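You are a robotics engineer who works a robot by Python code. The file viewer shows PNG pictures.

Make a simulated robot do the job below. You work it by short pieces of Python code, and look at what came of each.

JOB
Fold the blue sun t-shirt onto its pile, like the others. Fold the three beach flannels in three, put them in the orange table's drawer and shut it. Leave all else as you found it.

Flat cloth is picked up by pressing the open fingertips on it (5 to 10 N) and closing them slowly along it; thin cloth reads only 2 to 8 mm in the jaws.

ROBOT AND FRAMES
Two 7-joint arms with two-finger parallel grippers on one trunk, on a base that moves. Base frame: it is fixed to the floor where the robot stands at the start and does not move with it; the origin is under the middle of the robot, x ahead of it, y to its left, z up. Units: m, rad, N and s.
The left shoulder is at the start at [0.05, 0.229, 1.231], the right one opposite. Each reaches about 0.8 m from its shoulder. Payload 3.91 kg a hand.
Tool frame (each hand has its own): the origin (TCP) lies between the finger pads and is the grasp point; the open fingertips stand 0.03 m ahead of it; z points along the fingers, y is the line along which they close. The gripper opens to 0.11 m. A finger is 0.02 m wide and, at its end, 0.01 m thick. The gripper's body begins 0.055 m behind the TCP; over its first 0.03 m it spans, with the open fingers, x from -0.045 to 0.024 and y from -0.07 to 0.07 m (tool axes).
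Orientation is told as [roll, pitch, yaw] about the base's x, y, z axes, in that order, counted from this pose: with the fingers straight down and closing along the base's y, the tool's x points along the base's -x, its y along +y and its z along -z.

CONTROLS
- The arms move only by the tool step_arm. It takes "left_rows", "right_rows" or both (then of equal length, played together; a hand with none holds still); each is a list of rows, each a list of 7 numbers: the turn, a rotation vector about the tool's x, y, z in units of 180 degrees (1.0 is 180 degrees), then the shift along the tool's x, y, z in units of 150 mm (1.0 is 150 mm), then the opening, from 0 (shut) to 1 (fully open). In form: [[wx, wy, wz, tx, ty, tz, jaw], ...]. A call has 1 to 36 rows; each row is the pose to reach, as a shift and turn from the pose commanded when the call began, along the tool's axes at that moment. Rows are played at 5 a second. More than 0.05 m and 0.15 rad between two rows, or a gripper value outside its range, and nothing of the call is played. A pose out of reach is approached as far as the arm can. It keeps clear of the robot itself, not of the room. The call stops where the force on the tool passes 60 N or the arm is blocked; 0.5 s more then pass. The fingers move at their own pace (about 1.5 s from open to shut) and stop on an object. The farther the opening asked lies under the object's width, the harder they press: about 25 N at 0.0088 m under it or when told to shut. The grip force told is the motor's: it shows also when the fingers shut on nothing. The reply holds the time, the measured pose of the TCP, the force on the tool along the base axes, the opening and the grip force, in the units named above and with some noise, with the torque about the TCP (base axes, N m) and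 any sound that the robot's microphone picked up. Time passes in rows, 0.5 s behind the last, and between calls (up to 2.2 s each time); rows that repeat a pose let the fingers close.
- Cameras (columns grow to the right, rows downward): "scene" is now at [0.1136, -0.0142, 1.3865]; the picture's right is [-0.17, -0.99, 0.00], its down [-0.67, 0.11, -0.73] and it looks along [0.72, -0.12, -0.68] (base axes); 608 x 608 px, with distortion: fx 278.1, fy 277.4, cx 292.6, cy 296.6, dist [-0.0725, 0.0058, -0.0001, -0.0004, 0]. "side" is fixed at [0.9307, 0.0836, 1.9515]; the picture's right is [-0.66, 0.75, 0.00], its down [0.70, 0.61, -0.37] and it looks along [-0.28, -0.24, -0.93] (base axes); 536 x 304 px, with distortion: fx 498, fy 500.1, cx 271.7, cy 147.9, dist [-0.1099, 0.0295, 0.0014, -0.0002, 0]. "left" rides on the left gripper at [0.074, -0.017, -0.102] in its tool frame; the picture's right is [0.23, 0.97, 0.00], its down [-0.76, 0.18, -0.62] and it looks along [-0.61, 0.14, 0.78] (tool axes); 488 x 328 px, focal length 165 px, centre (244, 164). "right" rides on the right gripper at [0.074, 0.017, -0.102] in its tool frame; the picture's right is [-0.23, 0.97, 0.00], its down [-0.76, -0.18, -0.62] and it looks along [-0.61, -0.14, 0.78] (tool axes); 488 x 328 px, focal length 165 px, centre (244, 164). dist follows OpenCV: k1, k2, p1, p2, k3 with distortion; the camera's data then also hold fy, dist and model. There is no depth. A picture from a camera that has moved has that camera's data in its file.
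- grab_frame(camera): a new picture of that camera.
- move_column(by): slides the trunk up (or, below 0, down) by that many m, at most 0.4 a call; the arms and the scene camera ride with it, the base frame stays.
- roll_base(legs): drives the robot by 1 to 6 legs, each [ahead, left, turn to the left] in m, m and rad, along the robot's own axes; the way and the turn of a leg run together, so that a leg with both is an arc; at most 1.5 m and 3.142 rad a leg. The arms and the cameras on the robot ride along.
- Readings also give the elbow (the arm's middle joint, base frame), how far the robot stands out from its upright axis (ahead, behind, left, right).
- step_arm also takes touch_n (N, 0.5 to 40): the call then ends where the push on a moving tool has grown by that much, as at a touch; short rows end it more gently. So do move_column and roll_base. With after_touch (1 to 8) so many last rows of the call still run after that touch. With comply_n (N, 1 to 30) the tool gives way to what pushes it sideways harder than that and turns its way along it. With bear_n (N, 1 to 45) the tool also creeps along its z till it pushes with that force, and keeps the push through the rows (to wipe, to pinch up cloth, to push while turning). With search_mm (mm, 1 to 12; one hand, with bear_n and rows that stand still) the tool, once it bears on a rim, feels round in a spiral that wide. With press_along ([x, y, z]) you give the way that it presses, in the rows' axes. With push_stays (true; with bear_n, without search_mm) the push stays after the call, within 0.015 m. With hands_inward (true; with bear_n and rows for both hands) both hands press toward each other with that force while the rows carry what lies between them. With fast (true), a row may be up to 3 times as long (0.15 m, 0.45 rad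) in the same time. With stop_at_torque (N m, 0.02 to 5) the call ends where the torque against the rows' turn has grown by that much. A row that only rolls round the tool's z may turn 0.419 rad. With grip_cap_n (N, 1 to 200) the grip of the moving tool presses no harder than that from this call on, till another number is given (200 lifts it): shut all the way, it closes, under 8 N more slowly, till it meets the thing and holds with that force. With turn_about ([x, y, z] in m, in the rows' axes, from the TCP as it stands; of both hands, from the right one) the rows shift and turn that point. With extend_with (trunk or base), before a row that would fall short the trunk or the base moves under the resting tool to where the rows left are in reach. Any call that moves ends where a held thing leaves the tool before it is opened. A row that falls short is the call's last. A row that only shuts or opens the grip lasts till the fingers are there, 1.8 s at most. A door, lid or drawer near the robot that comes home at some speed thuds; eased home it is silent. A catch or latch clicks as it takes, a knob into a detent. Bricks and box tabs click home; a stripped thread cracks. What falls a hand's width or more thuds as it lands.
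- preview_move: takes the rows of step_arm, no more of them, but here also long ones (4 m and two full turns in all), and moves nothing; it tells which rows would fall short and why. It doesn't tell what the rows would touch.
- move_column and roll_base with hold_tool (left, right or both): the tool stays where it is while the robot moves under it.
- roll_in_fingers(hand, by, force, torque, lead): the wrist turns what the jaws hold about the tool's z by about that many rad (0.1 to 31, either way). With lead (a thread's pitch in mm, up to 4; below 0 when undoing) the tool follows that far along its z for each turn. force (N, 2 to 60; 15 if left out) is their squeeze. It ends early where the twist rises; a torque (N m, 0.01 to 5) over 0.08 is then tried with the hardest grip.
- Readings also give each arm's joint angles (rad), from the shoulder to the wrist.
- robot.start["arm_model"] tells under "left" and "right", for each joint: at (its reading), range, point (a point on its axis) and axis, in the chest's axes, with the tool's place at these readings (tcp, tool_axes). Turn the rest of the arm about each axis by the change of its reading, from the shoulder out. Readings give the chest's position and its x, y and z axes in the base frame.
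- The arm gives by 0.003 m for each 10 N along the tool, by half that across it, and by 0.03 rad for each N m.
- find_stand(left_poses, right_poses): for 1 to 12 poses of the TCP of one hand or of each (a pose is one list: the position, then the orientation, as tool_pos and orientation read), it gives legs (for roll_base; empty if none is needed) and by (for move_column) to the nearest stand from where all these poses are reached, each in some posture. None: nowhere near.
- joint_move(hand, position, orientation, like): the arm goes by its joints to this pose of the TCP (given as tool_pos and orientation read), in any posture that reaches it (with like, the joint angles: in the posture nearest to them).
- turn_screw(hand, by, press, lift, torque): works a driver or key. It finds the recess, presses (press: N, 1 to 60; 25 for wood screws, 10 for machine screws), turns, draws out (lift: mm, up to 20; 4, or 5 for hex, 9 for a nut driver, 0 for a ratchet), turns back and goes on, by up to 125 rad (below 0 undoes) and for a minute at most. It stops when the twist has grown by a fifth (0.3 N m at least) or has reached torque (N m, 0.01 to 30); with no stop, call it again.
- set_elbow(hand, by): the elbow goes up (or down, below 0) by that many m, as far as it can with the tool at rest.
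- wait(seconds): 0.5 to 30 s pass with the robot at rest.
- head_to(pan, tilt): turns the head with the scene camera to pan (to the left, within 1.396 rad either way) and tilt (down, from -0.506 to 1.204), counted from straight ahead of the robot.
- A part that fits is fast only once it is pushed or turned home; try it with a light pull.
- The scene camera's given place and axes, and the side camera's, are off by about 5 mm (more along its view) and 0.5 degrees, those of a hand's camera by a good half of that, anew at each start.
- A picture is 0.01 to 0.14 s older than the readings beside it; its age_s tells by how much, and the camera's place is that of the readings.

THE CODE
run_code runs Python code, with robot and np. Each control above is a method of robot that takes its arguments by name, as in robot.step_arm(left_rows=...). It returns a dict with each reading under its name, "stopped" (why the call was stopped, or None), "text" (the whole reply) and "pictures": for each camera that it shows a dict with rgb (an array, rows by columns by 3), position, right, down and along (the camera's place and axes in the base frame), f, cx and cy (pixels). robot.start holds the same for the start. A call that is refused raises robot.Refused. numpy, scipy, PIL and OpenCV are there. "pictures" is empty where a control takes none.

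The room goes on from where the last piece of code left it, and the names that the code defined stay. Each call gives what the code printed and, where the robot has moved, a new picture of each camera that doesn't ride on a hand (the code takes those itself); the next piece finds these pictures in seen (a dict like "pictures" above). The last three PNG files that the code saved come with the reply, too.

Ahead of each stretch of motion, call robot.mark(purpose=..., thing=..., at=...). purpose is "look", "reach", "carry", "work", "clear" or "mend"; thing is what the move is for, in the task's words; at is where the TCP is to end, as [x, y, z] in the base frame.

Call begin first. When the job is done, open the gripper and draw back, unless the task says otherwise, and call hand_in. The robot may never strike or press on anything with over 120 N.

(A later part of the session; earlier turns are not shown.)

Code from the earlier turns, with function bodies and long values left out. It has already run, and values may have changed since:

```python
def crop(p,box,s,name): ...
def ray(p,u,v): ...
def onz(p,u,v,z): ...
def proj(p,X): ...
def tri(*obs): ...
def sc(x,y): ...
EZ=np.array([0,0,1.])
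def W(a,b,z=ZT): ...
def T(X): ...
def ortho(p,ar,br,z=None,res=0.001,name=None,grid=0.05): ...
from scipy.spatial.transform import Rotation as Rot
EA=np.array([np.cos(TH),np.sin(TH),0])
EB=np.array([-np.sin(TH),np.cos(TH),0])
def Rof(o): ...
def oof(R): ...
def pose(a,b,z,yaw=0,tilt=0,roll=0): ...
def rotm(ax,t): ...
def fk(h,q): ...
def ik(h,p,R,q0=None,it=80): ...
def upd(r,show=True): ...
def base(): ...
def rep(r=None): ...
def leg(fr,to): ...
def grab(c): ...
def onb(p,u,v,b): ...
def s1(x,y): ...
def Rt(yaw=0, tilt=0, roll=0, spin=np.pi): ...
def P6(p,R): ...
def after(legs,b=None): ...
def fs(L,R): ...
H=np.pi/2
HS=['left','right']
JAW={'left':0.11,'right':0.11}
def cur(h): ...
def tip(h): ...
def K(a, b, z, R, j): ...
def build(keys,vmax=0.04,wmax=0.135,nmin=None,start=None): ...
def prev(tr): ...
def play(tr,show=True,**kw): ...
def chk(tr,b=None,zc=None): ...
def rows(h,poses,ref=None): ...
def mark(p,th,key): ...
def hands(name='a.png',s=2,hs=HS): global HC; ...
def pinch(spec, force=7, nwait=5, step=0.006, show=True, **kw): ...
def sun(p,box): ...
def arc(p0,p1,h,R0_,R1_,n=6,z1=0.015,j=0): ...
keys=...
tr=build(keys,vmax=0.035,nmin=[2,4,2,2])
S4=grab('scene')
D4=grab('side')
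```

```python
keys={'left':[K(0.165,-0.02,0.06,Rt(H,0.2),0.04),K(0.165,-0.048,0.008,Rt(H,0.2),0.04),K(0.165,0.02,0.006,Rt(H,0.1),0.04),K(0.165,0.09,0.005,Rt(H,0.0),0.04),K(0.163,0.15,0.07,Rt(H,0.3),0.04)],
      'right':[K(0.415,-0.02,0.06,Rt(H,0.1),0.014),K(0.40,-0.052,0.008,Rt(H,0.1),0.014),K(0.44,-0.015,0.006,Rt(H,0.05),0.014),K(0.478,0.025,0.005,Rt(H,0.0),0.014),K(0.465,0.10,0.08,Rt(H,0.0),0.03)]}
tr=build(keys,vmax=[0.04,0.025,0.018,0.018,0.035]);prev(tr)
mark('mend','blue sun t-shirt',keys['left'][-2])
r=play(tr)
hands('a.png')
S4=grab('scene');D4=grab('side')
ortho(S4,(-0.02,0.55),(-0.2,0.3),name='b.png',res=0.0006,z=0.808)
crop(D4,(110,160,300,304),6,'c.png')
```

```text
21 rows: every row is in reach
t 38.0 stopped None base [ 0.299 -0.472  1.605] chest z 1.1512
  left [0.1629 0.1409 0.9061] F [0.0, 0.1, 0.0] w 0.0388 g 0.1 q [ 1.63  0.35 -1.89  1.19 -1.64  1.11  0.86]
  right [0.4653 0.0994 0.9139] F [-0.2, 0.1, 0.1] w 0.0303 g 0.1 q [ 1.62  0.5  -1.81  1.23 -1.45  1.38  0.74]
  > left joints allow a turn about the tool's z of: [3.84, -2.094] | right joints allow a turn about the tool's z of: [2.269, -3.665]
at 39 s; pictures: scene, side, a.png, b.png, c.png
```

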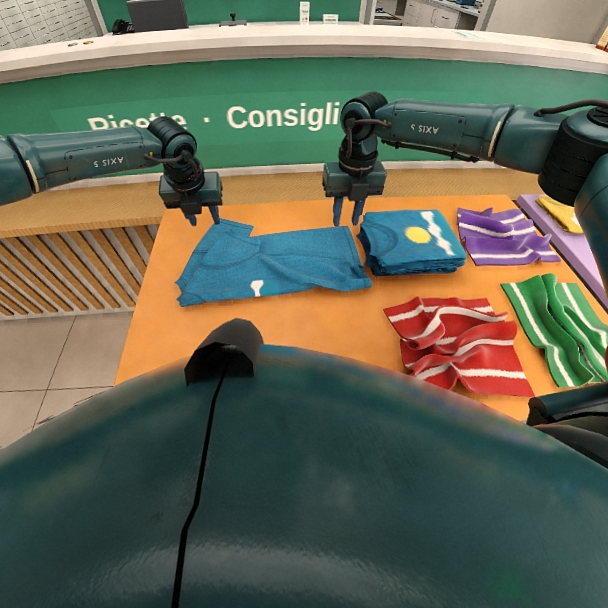

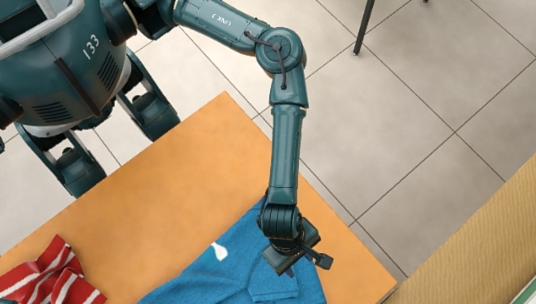

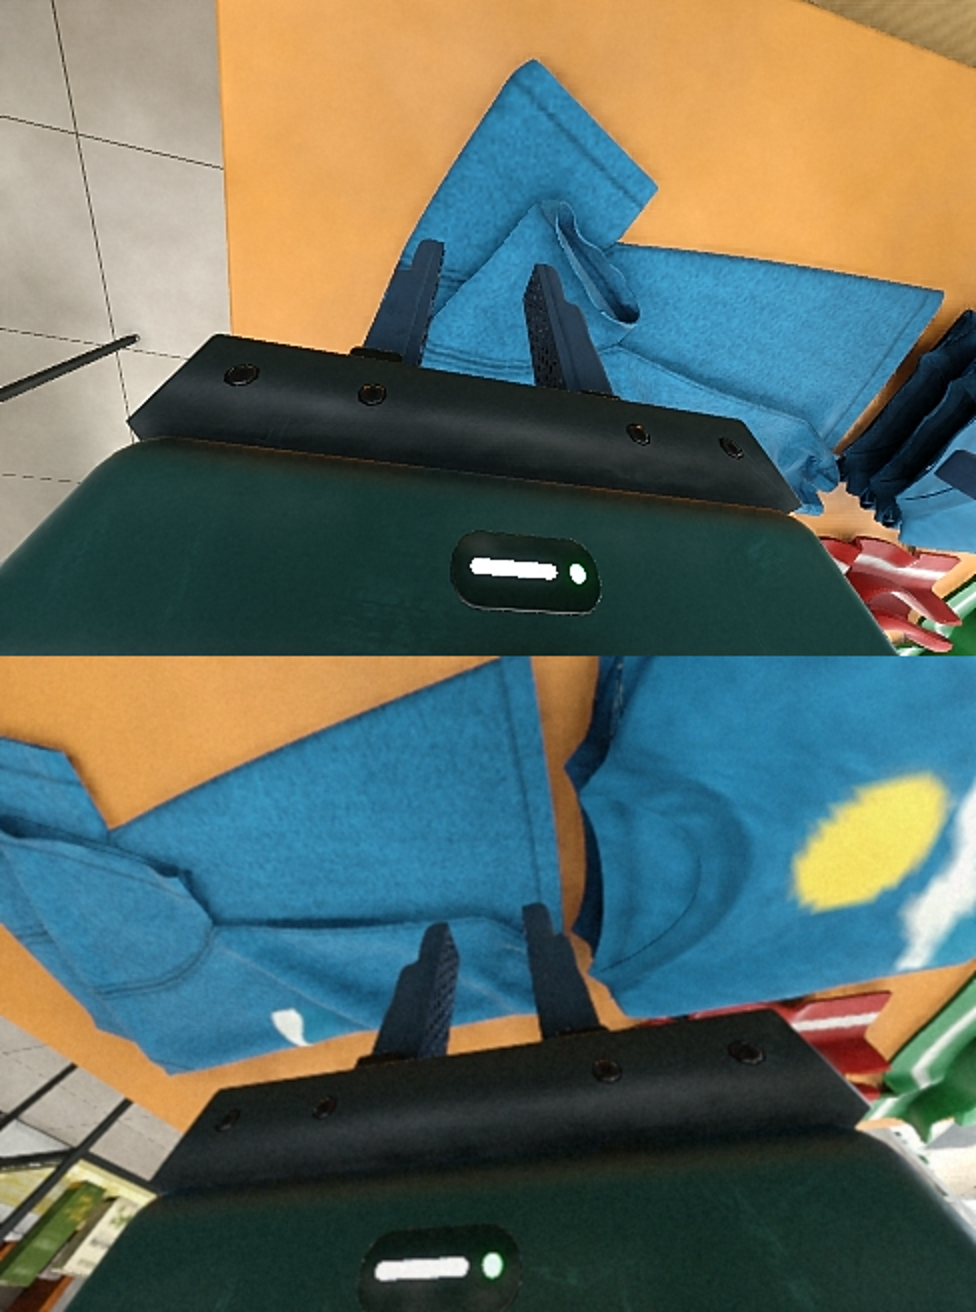

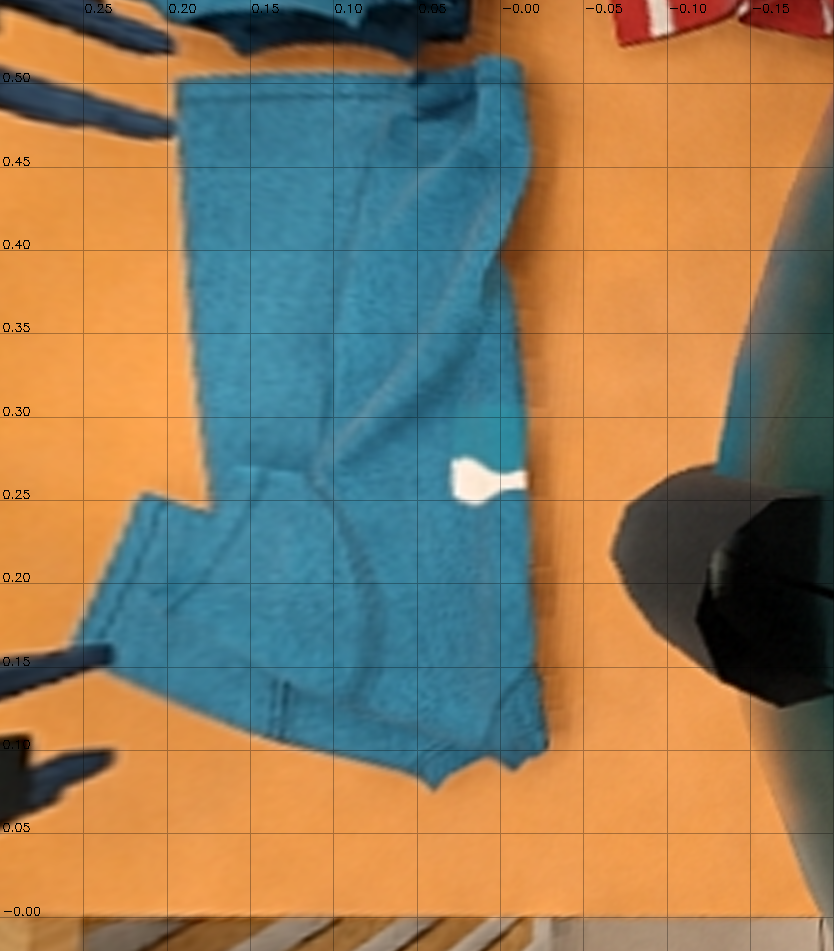

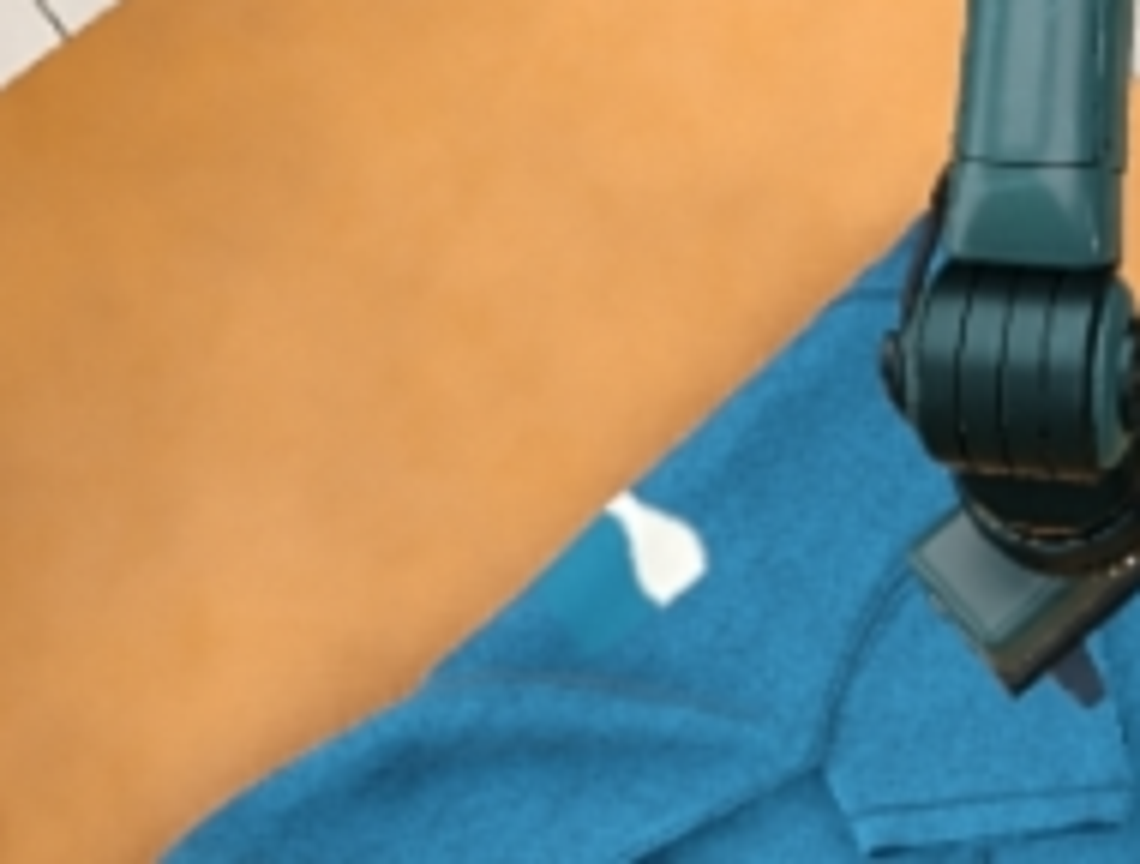

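```python
keys={'left':[K(0.19,0.07,0.06,Rt(H,0.1),0.06),K(0.195,0.018,0.016,Rt(H,0.0),0.06)],
      'right':[K(0.455,0.06,0.06,Rt(H,0.0),0.06),K(0.445,0.028,0.016,Rt(H,0.0),0.06)]}
tr=build(keys,vmax=[0.04,0.025])
mark('mend','blue sun t-shirt',keys['left'][-1])
r=play(tr)
def slide(spec,force=3,nwait=4,step=0.012,show=True,**kw):
    n=int(np.ceil(max(np.hypot(*d) for d in spec.values())/step));tr={}
    for h,d in spec.items():
        p,R=cur(h);dd=d[0]*EA+d[1]*EB
        tr[h]=[(p,R,JAW[h])]*nwait+[(p+dd*i/n,R,JAW[h]) for i in range(1,n+1)]
    return play(tr,show=show,bear_n=force,**kw)
robot.mark(purpose='mend',thing='blue sun t-shirt',at=[float(x) for x in W(0.17,-0.05,0.84)])
r=slide({'left':(-0.022,-0.065),'right':(-0.022,-0.078)})
for h in HS:print(tip(h))
hands('a.png')
S4=grab('scene');D4=grab('side')
ortho(S4,(-0.02,0.55),(-0.2,0.3),name='b.png',res=0.0006,z=0.808)
ortho(D4,(-0.02,0.55),(-0.2,0.3),name='c.png',res=0.0006,z=0.808)
```

```text
t 40.0 stopped None base [ 0.299 -0.472  1.605] chest z 1.1499
  left [0.1952 0.0174 0.8501] F [0.0, -0.1, 0.0] w 0.0595 g 0.0 q [ 1.58  0.39 -1.94  1.48 -1.52  1.2   1.05]
  right [0.4452 0.0286 0.8494] F [0.0, 0.1, 0.2] w 0.0605 g 0.0 q [ 1.56  0.57 -1.91  1.54 -1.57  1.23  1.01]
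  > left joints allow a turn about the tool's z of: [4.014, -1.92] | right joints allow a turn about the tool's z of: [1.92, -4.014]
t 42.6 stopped None base [ 0.299 -0.472  1.605] chest z 1.1499
  left [ 0.1727 -0.0471  0.838 ] F [0.3, 0.4, 1.0] w 0.0595 g 0.0 q [ 1.6   0.53 -2.    1.78 -1.64  1.16  1.22]
  right [ 0.4225 -0.0494  0.836 ] F [0.2, 0.4, 0.2] w 0.0605 g 0.0 q [ 1.54  0.62 -1.94  1.84 -1.7   1.21  1.29]
  > left joints allow a turn about the tool's z of: [4.189, -1.745] | right joints allow a turn about the tool's z of: [1.745, -4.189]
[ 0.17275187 -0.04714395  0.80800019]
[ 0.42259948 -0.04941609  0.80600013]
at 43 s; pictures: scene, side, a.png, b.png, c.png
```

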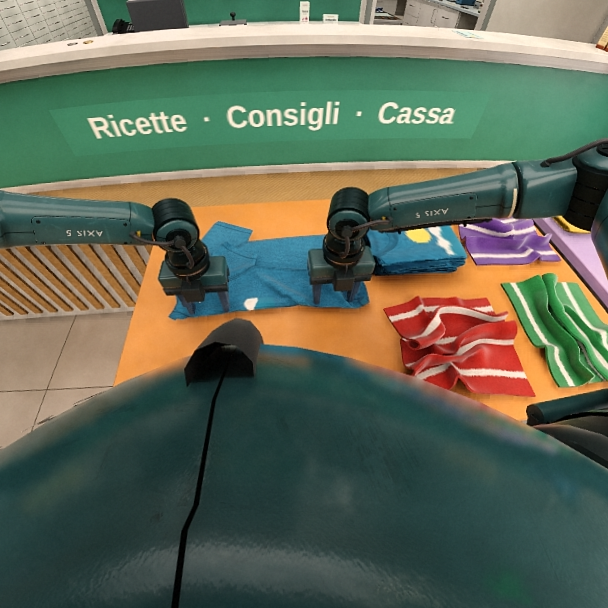

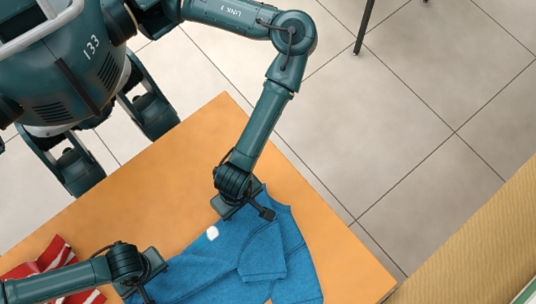

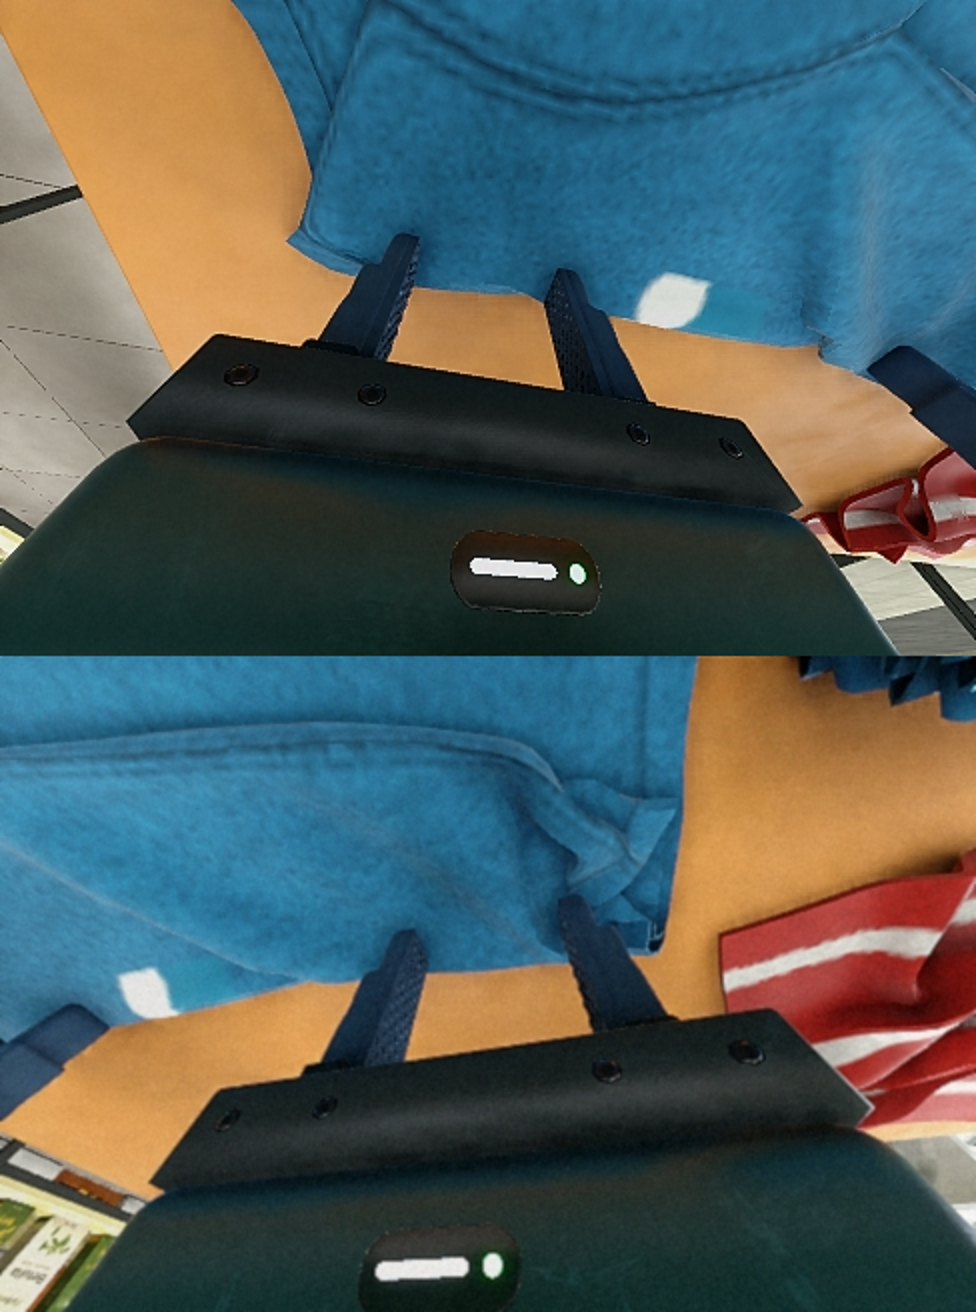

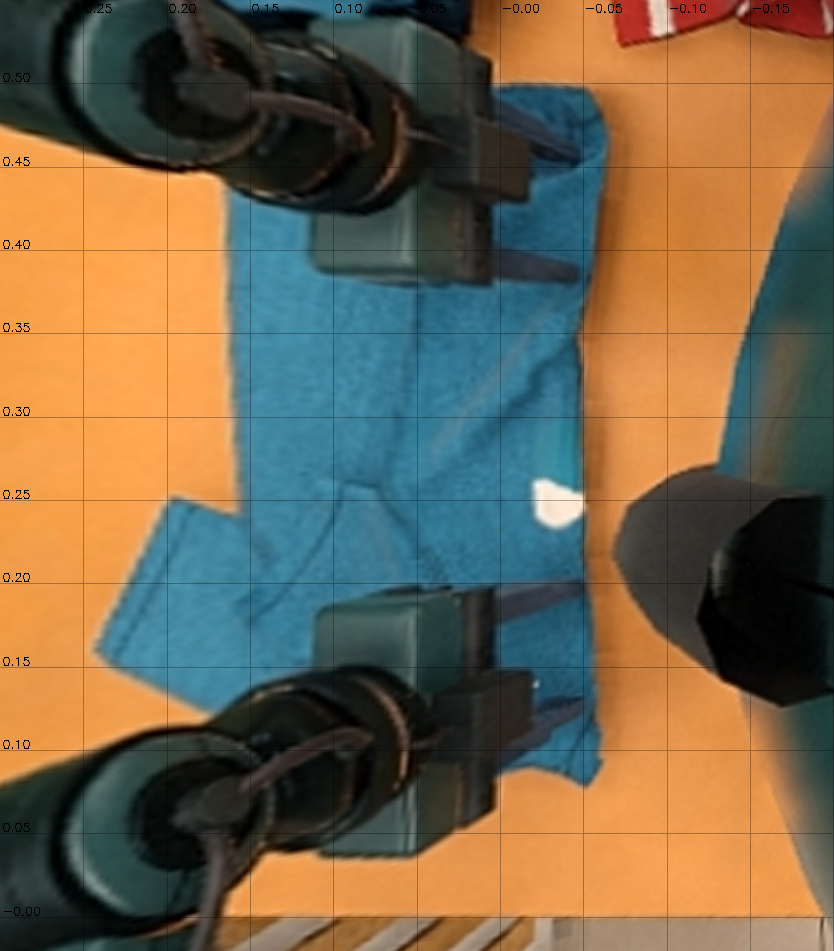

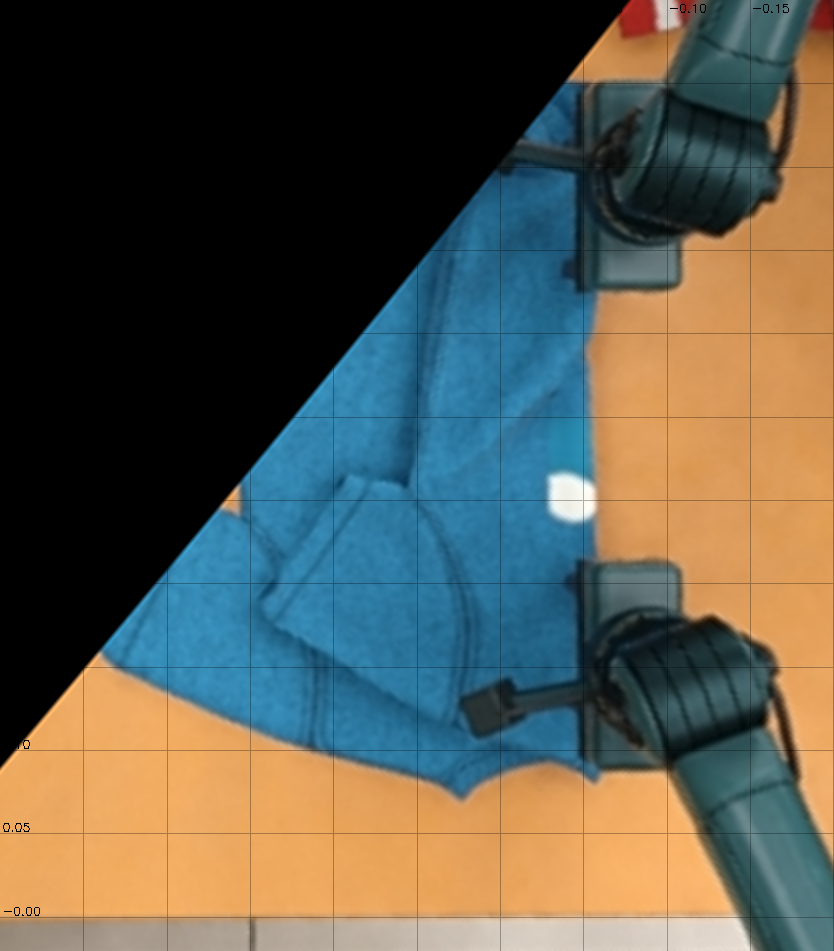

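```python
keys={'left':[K(0.175,-0.043,0.028,Rt(H,0.0),0.07),K(0.19,-0.01,0.032,Rt(H,0.0),0.09),K(0.192,-0.002,0.013,Rt(H,0.0),0.09)],
      'right':[K(0.42,-0.046,0.028,Rt(H,0.0),0.07),K(0.402,-0.015,0.032,Rt(H,0.0),0.09),K(0.40,-0.008,0.011,Rt(H,0.0),0.09)]}
tr=build(keys,vmax=0.025)
robot.mark(purpose='mend',thing='blue sun t-shirt',at=[float(x) for x in W(0.18,-0.10,0.84)])
r=play(tr,show=False)
r=slide({'left':(-0.012,-0.098),'right':(-0.012,-0.092)},nwait=3)
for h in HS:print(tip(h))
hands('a.png')
S4=grab('scene');D4=grab('side')
ortho(S4,(-0.02,0.55),(-0.2,0.3),name='b.png',res=0.0006,z=0.808)
ortho(D4,(-0.02,0.55),(-0.2,0.3),name='c.png',res=0.0006,z=0.808)
```

```text
t 47.0 stopped None base [ 0.299 -0.472  1.605] chest z 1.15
  left [ 0.1812 -0.0998  0.8367] F [0.4, 1.0, 2.8] w 0.0901 g 0.0 q [ 1.58  0.57 -2.    1.98 -1.74  1.17  1.41]
  right [ 0.3879 -0.1005  0.8333] F [0.1, 1.2, 3.2] w 0.0898 g 0.1 q [ 1.51  0.56 -1.93  1.98 -1.79  1.24  1.5 ]
  > left joints allow a turn about the tool's z of: [4.363, -1.571] | right joints allow a turn about the tool's z of: [1.571, -4.538]
[ 0.18135633 -0.09980073  0.80670054]
[ 0.38795037 -0.10040785  0.80330012]
at 47 s; pictures: scene, side, a.png, b.png, c.png
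```

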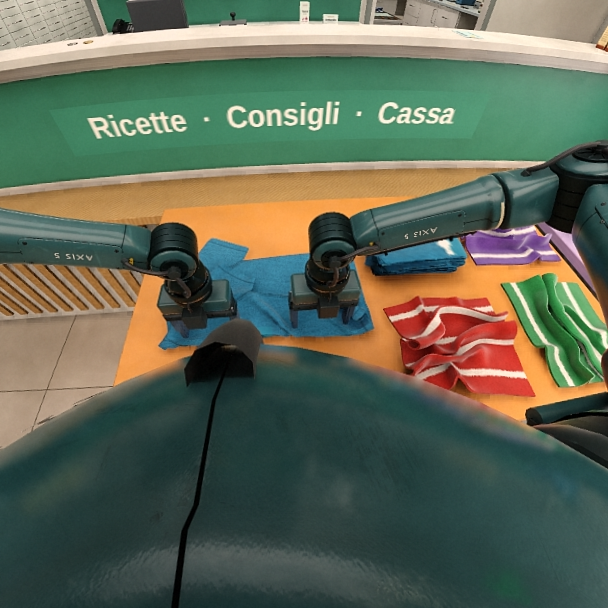

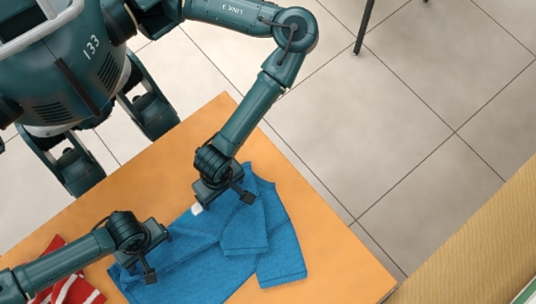

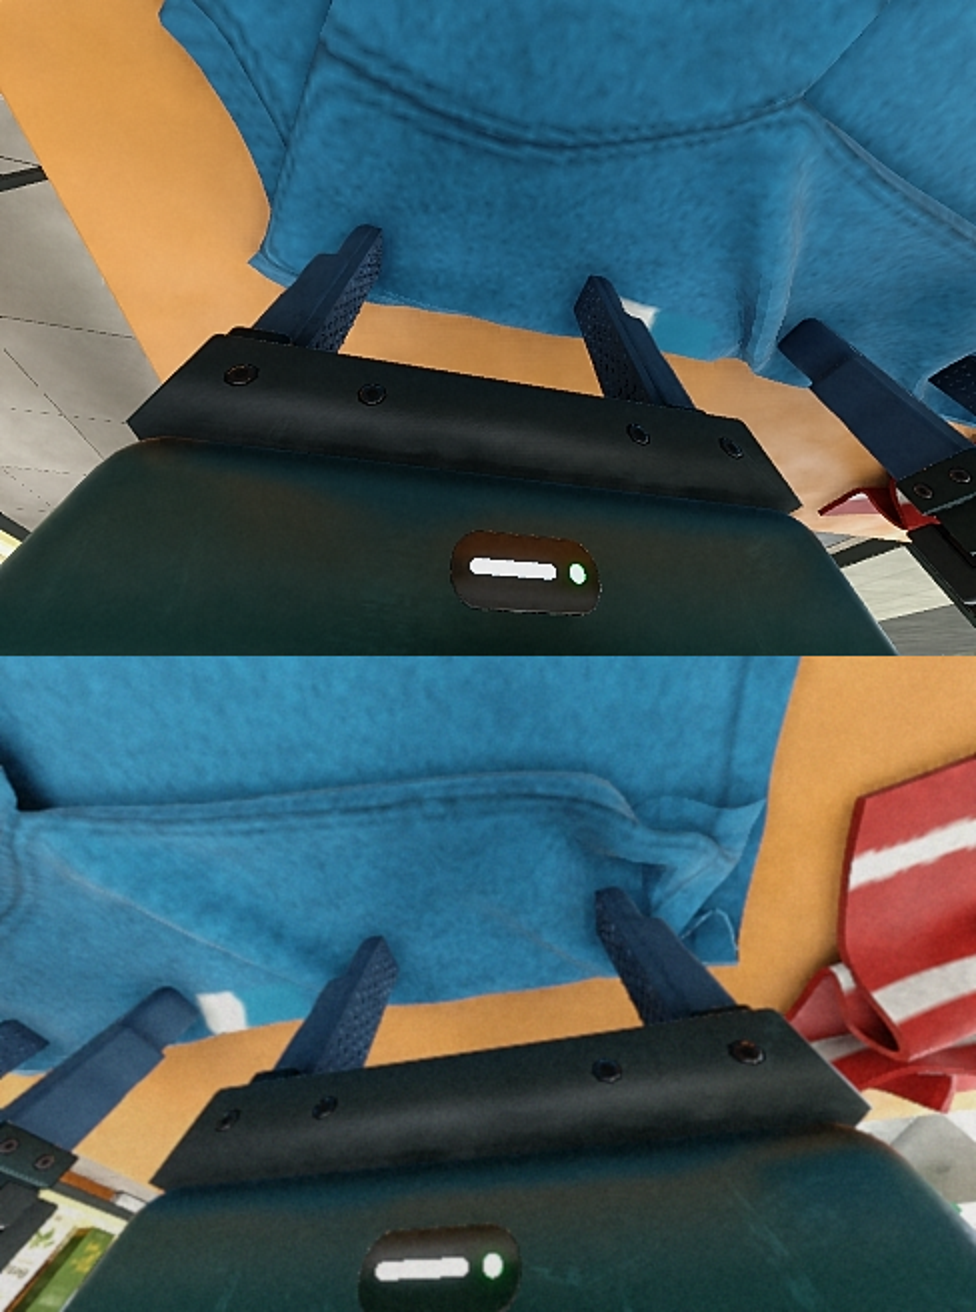

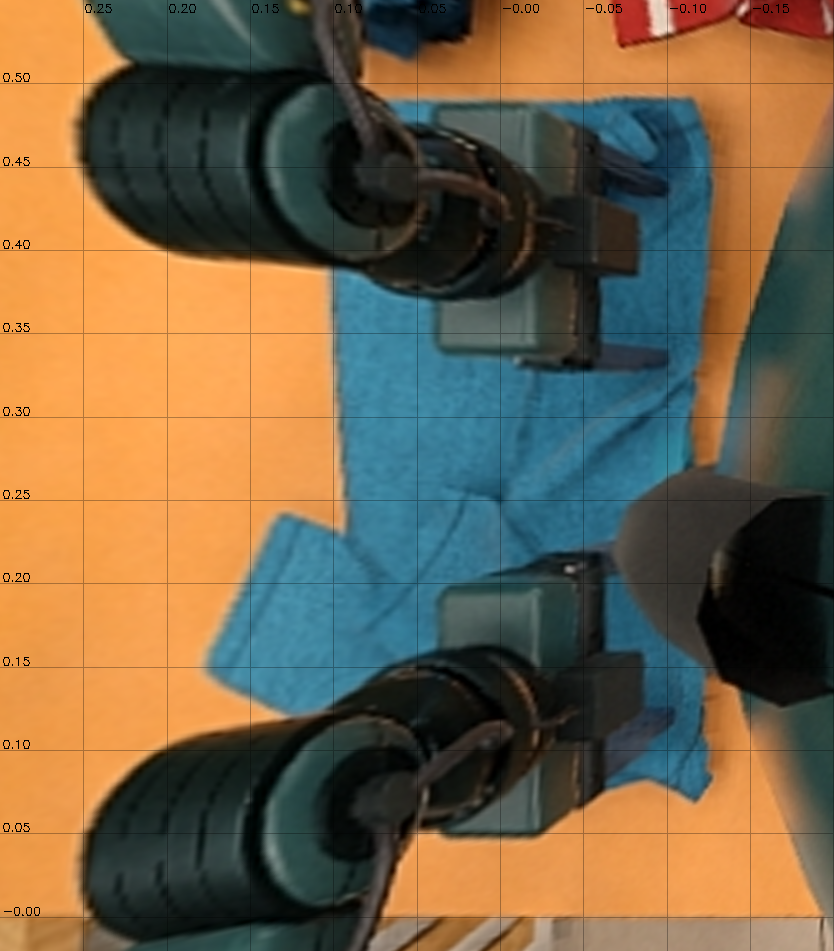

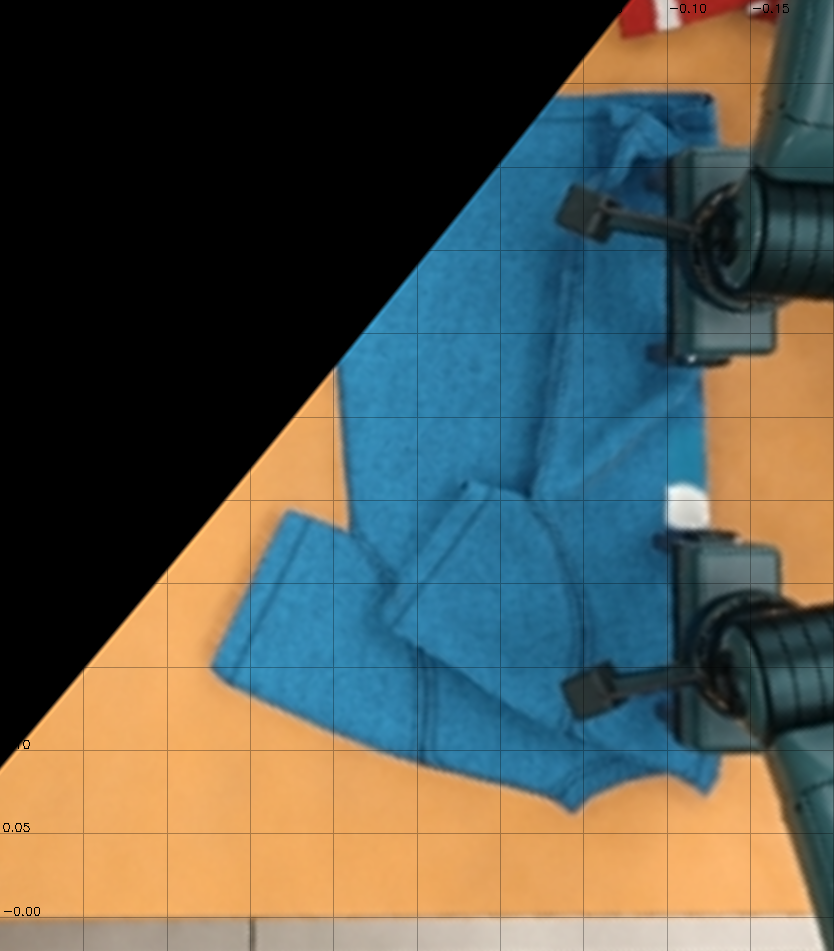

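```python
crop(HC['right'],(240,30,420,170),6,'a.png')
ortho(HC['right'],(0.36,0.52),(-0.16,0.02),name='b.png',res=0.00025,z=0.812,grid=0.02)
crop(D4,(90,160,330,304),5,'c.png')
```

```text
at 47 s; pictures: a.png, b.png, c.png
```

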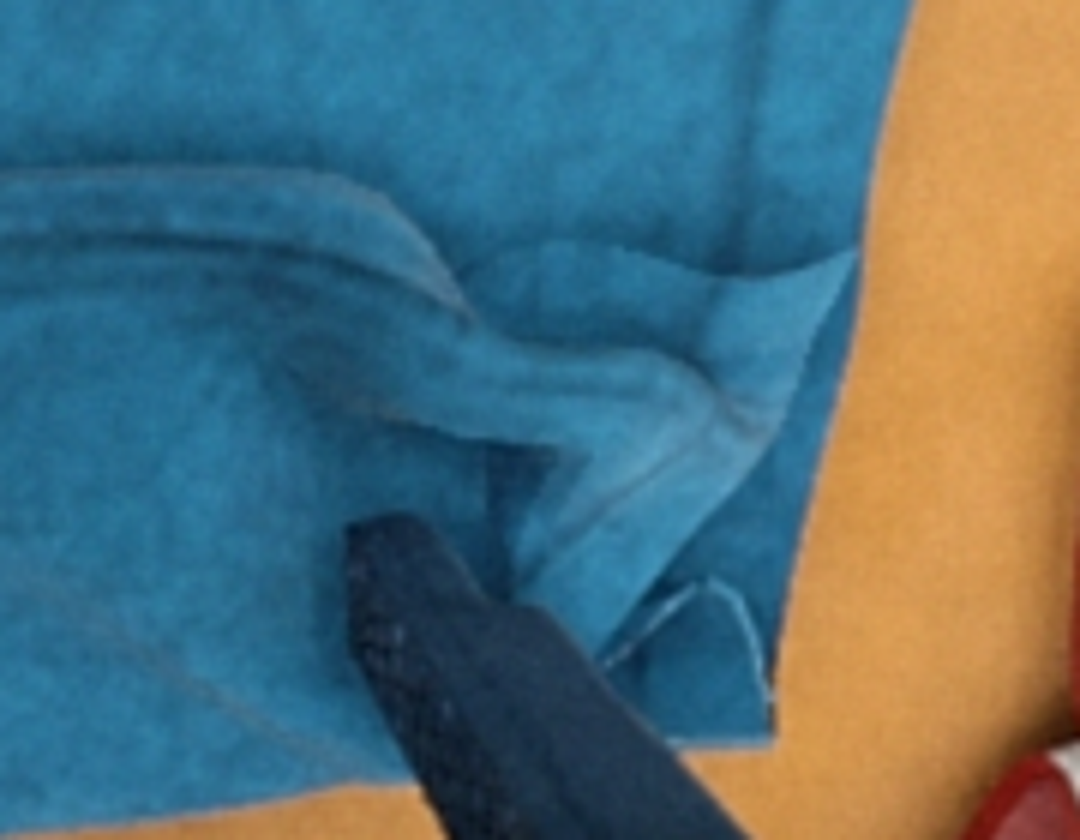

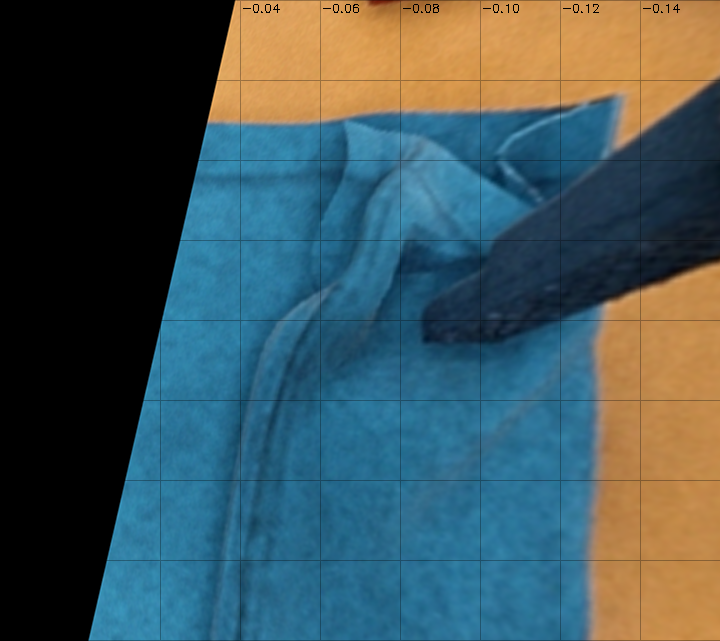

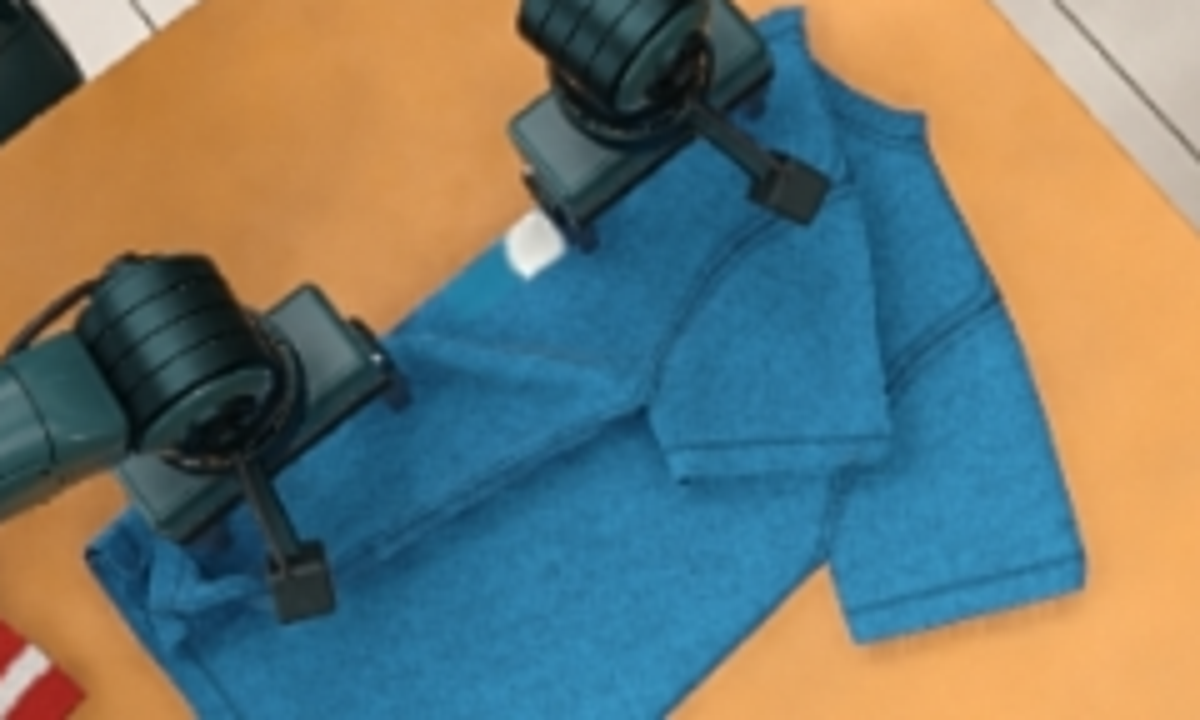

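```python
def Rv(yaw): return Rt(H+yaw)   # fingers down, camera turned by yaw from the +b direction
keys={'left':[K(0.178,-0.09,0.04,Rv(-0.2),0.08),K(0.175,0.06,0.07,Rv(-1.3),0.04),K(0.187,0.131,0.012,Rv(-np.pi/2-0.45),0.03)],
      'right':[K(0.386,-0.098,0.04,Rv(0),0.09),K(0.36,-0.085,0.05,Rv(0),0.095),K(0.20,-0.066,0.024,Rv(0),0.1)]}
tr=build(keys,vmax=0.035);prev(tr);chk(tr)
```

```text
17 rows: every row is in reach
left err 0.0001 at 16 wrist dist 0.366 0.584 
  qmin [ 1.46  0.11 -1.98  0.73 -1.68  1.2  -1.44] qmax [ 1.69  0.58 -1.83  1.99 -1.44  1.34  1.29]
right err 0.0001 at 10 wrist dist 0.356 0.488 
  qmin [ 1.49 -0.02 -1.9   1.42 -1.73  1.27  1.49] qmax [ 1.6   0.58 -1.81  2.03 -1.62  1.33  1.53]
at 47 s; pictures: scene, side
```

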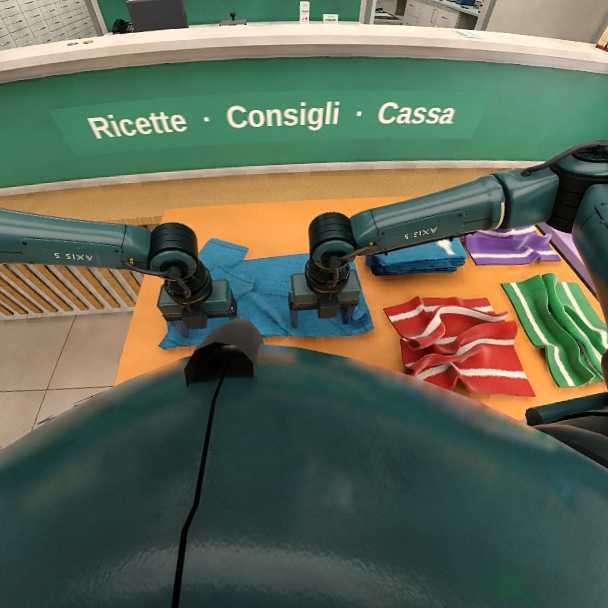

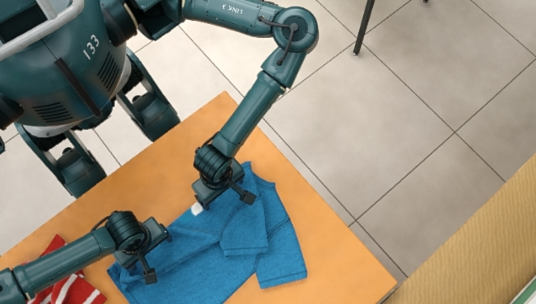

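```python
mark('reach','blue sun t-shirt',keys['left'][-1])
r=play(tr)
hands('a.png')
ortho(HC['left'],(0.08,0.3),(0.02,0.24),name='b.png',res=0.0004,z=0.805,grid=0.02)
for h in HS:print(tip(h))
```

```text
t 51.1 stopped None base [ 0.299 -0.472  1.605] chest z 1.1511
  left [0.1872 0.1297 0.8445] F [-0.1, 0.1, 0.1] w 0.0299 g 0.0 q [ 1.45  0.11 -1.82  0.73 -1.46  1.32 -1.44]
  right [ 0.2001 -0.0657  0.8575] F [-0.1, 0.2, 0.1] w 0.0989 g 0.2 q [ 1.48 -0.04 -1.79  1.4  -1.62  1.34  1.49]
  > left joints allow a turn about the tool's z of: [1.571, -4.363] | right joints allow a turn about the tool's z of: [1.571, -4.363]
[0.18698744 0.12963926 0.81450111]
[ 0.20021299 -0.06587854  0.82750067]
at 51 s; pictures: scene, side, a.png, b.png
```

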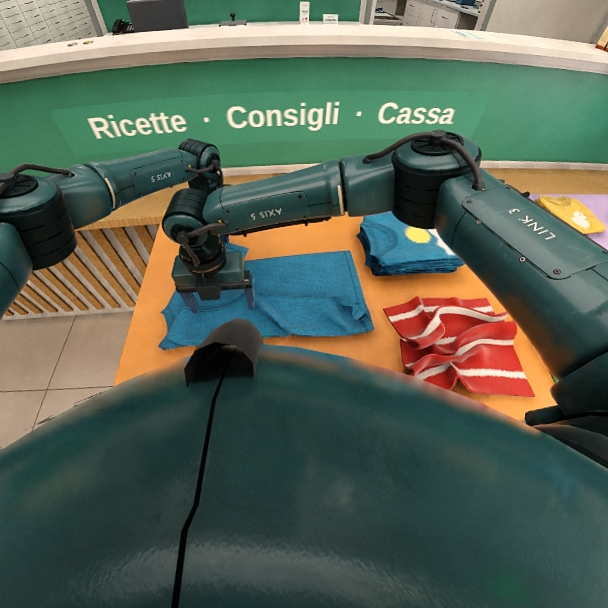

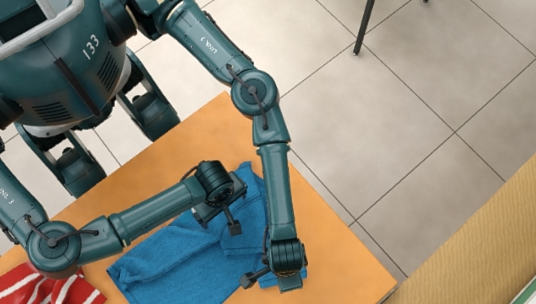

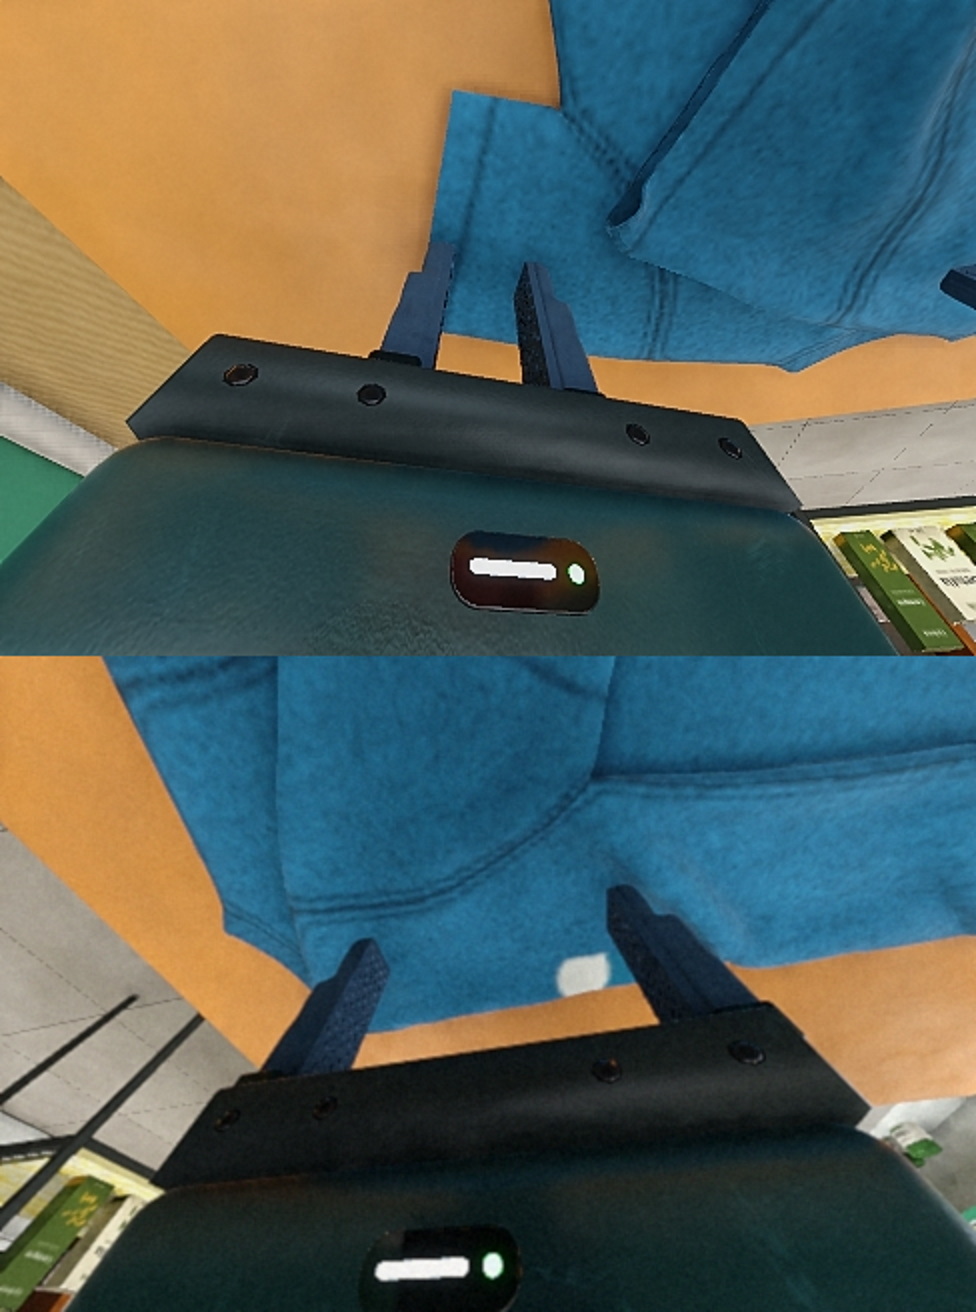

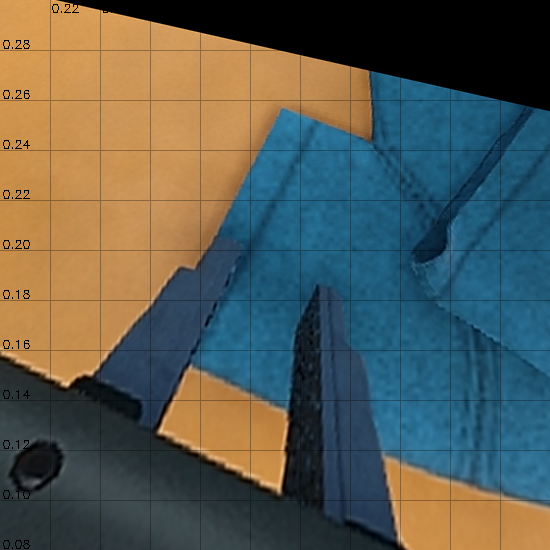

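```python
robot.mark(purpose='reach',thing='blue sun t-shirt',at=[float(x) for x in W(0.188,0.131,0.833)])
r=pinch({'left':([0.001,0.002,-0.005],[0,0])},force=6,nwait=4)
robot.mark(purpose='mend',thing='blue sun t-shirt',at=[float(x) for x in W(0.2,-0.14,0.835)])
p,R=cur('right');p1=p-0.013*EZ;n=7
tr={'right':[(p-0.008*EZ,R,0.1)]+[(p1,R,0.1)]*3+[(p1+(-0.072*EB-0.004*EA)*i/n,Rot.from_euler('z',0.12*i/n).as_matrix()@R,0.1) for i in range(1,n+1)]}
r=play(tr,bear_n=2.5)
hands('a.png')
S4=grab('scene');D4=grab('side')
ortho(S4,(-0.02,0.55),(-0.25,0.25),name='b.png',res=0.0006,z=0.808)
ortho(D4,(-0.02,0.55),(-0.25,0.25),name='c.png',res=0.0006,z=0.808)
```

```text
t 56.0 stopped None base [ 0.299 -0.472  1.605] chest z 1.1511
  left [0.1876 0.1328 0.8325] F [-0.2, 0.0, 5.6] w 0.0037 g 24.8 q [ 1.42  0.09 -1.82  0.67 -1.46  1.3  -1.47]
  right [ 0.2005 -0.0659  0.8577] F [-0.3, 0.3, 0.0] w 0.0989 g 0.1 q [ 1.48 -0.04 -1.8   1.4  -1.62  1.34  1.49]
  > left joints allow a turn about the tool's z of: [1.396, -4.363]
left tip [0.1875 0.1328 0.8025]
t 58.7 stopped None base [ 0.299 -0.472  1.605] chest z 1.1511
  left [0.1876 0.1328 0.8325] F [-0.2, 0.1, 5.8] w 0.0037 g 24.7 q [ 1.42  0.09 -1.82  0.67 -1.46  1.3  -1.47]
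  right [ 0.1966 -0.1386  0.8334] F [0.0, 0.1, 0.1] w 0.0989 g 0.0 q [ 1.44 -0.05 -1.85  1.61 -1.72  1.3   1.62]
  > right joints allow a turn about the tool's z of: [1.396, -4.538]
at 59 s; pictures: scene, side, a.png, b.png, c.png
```

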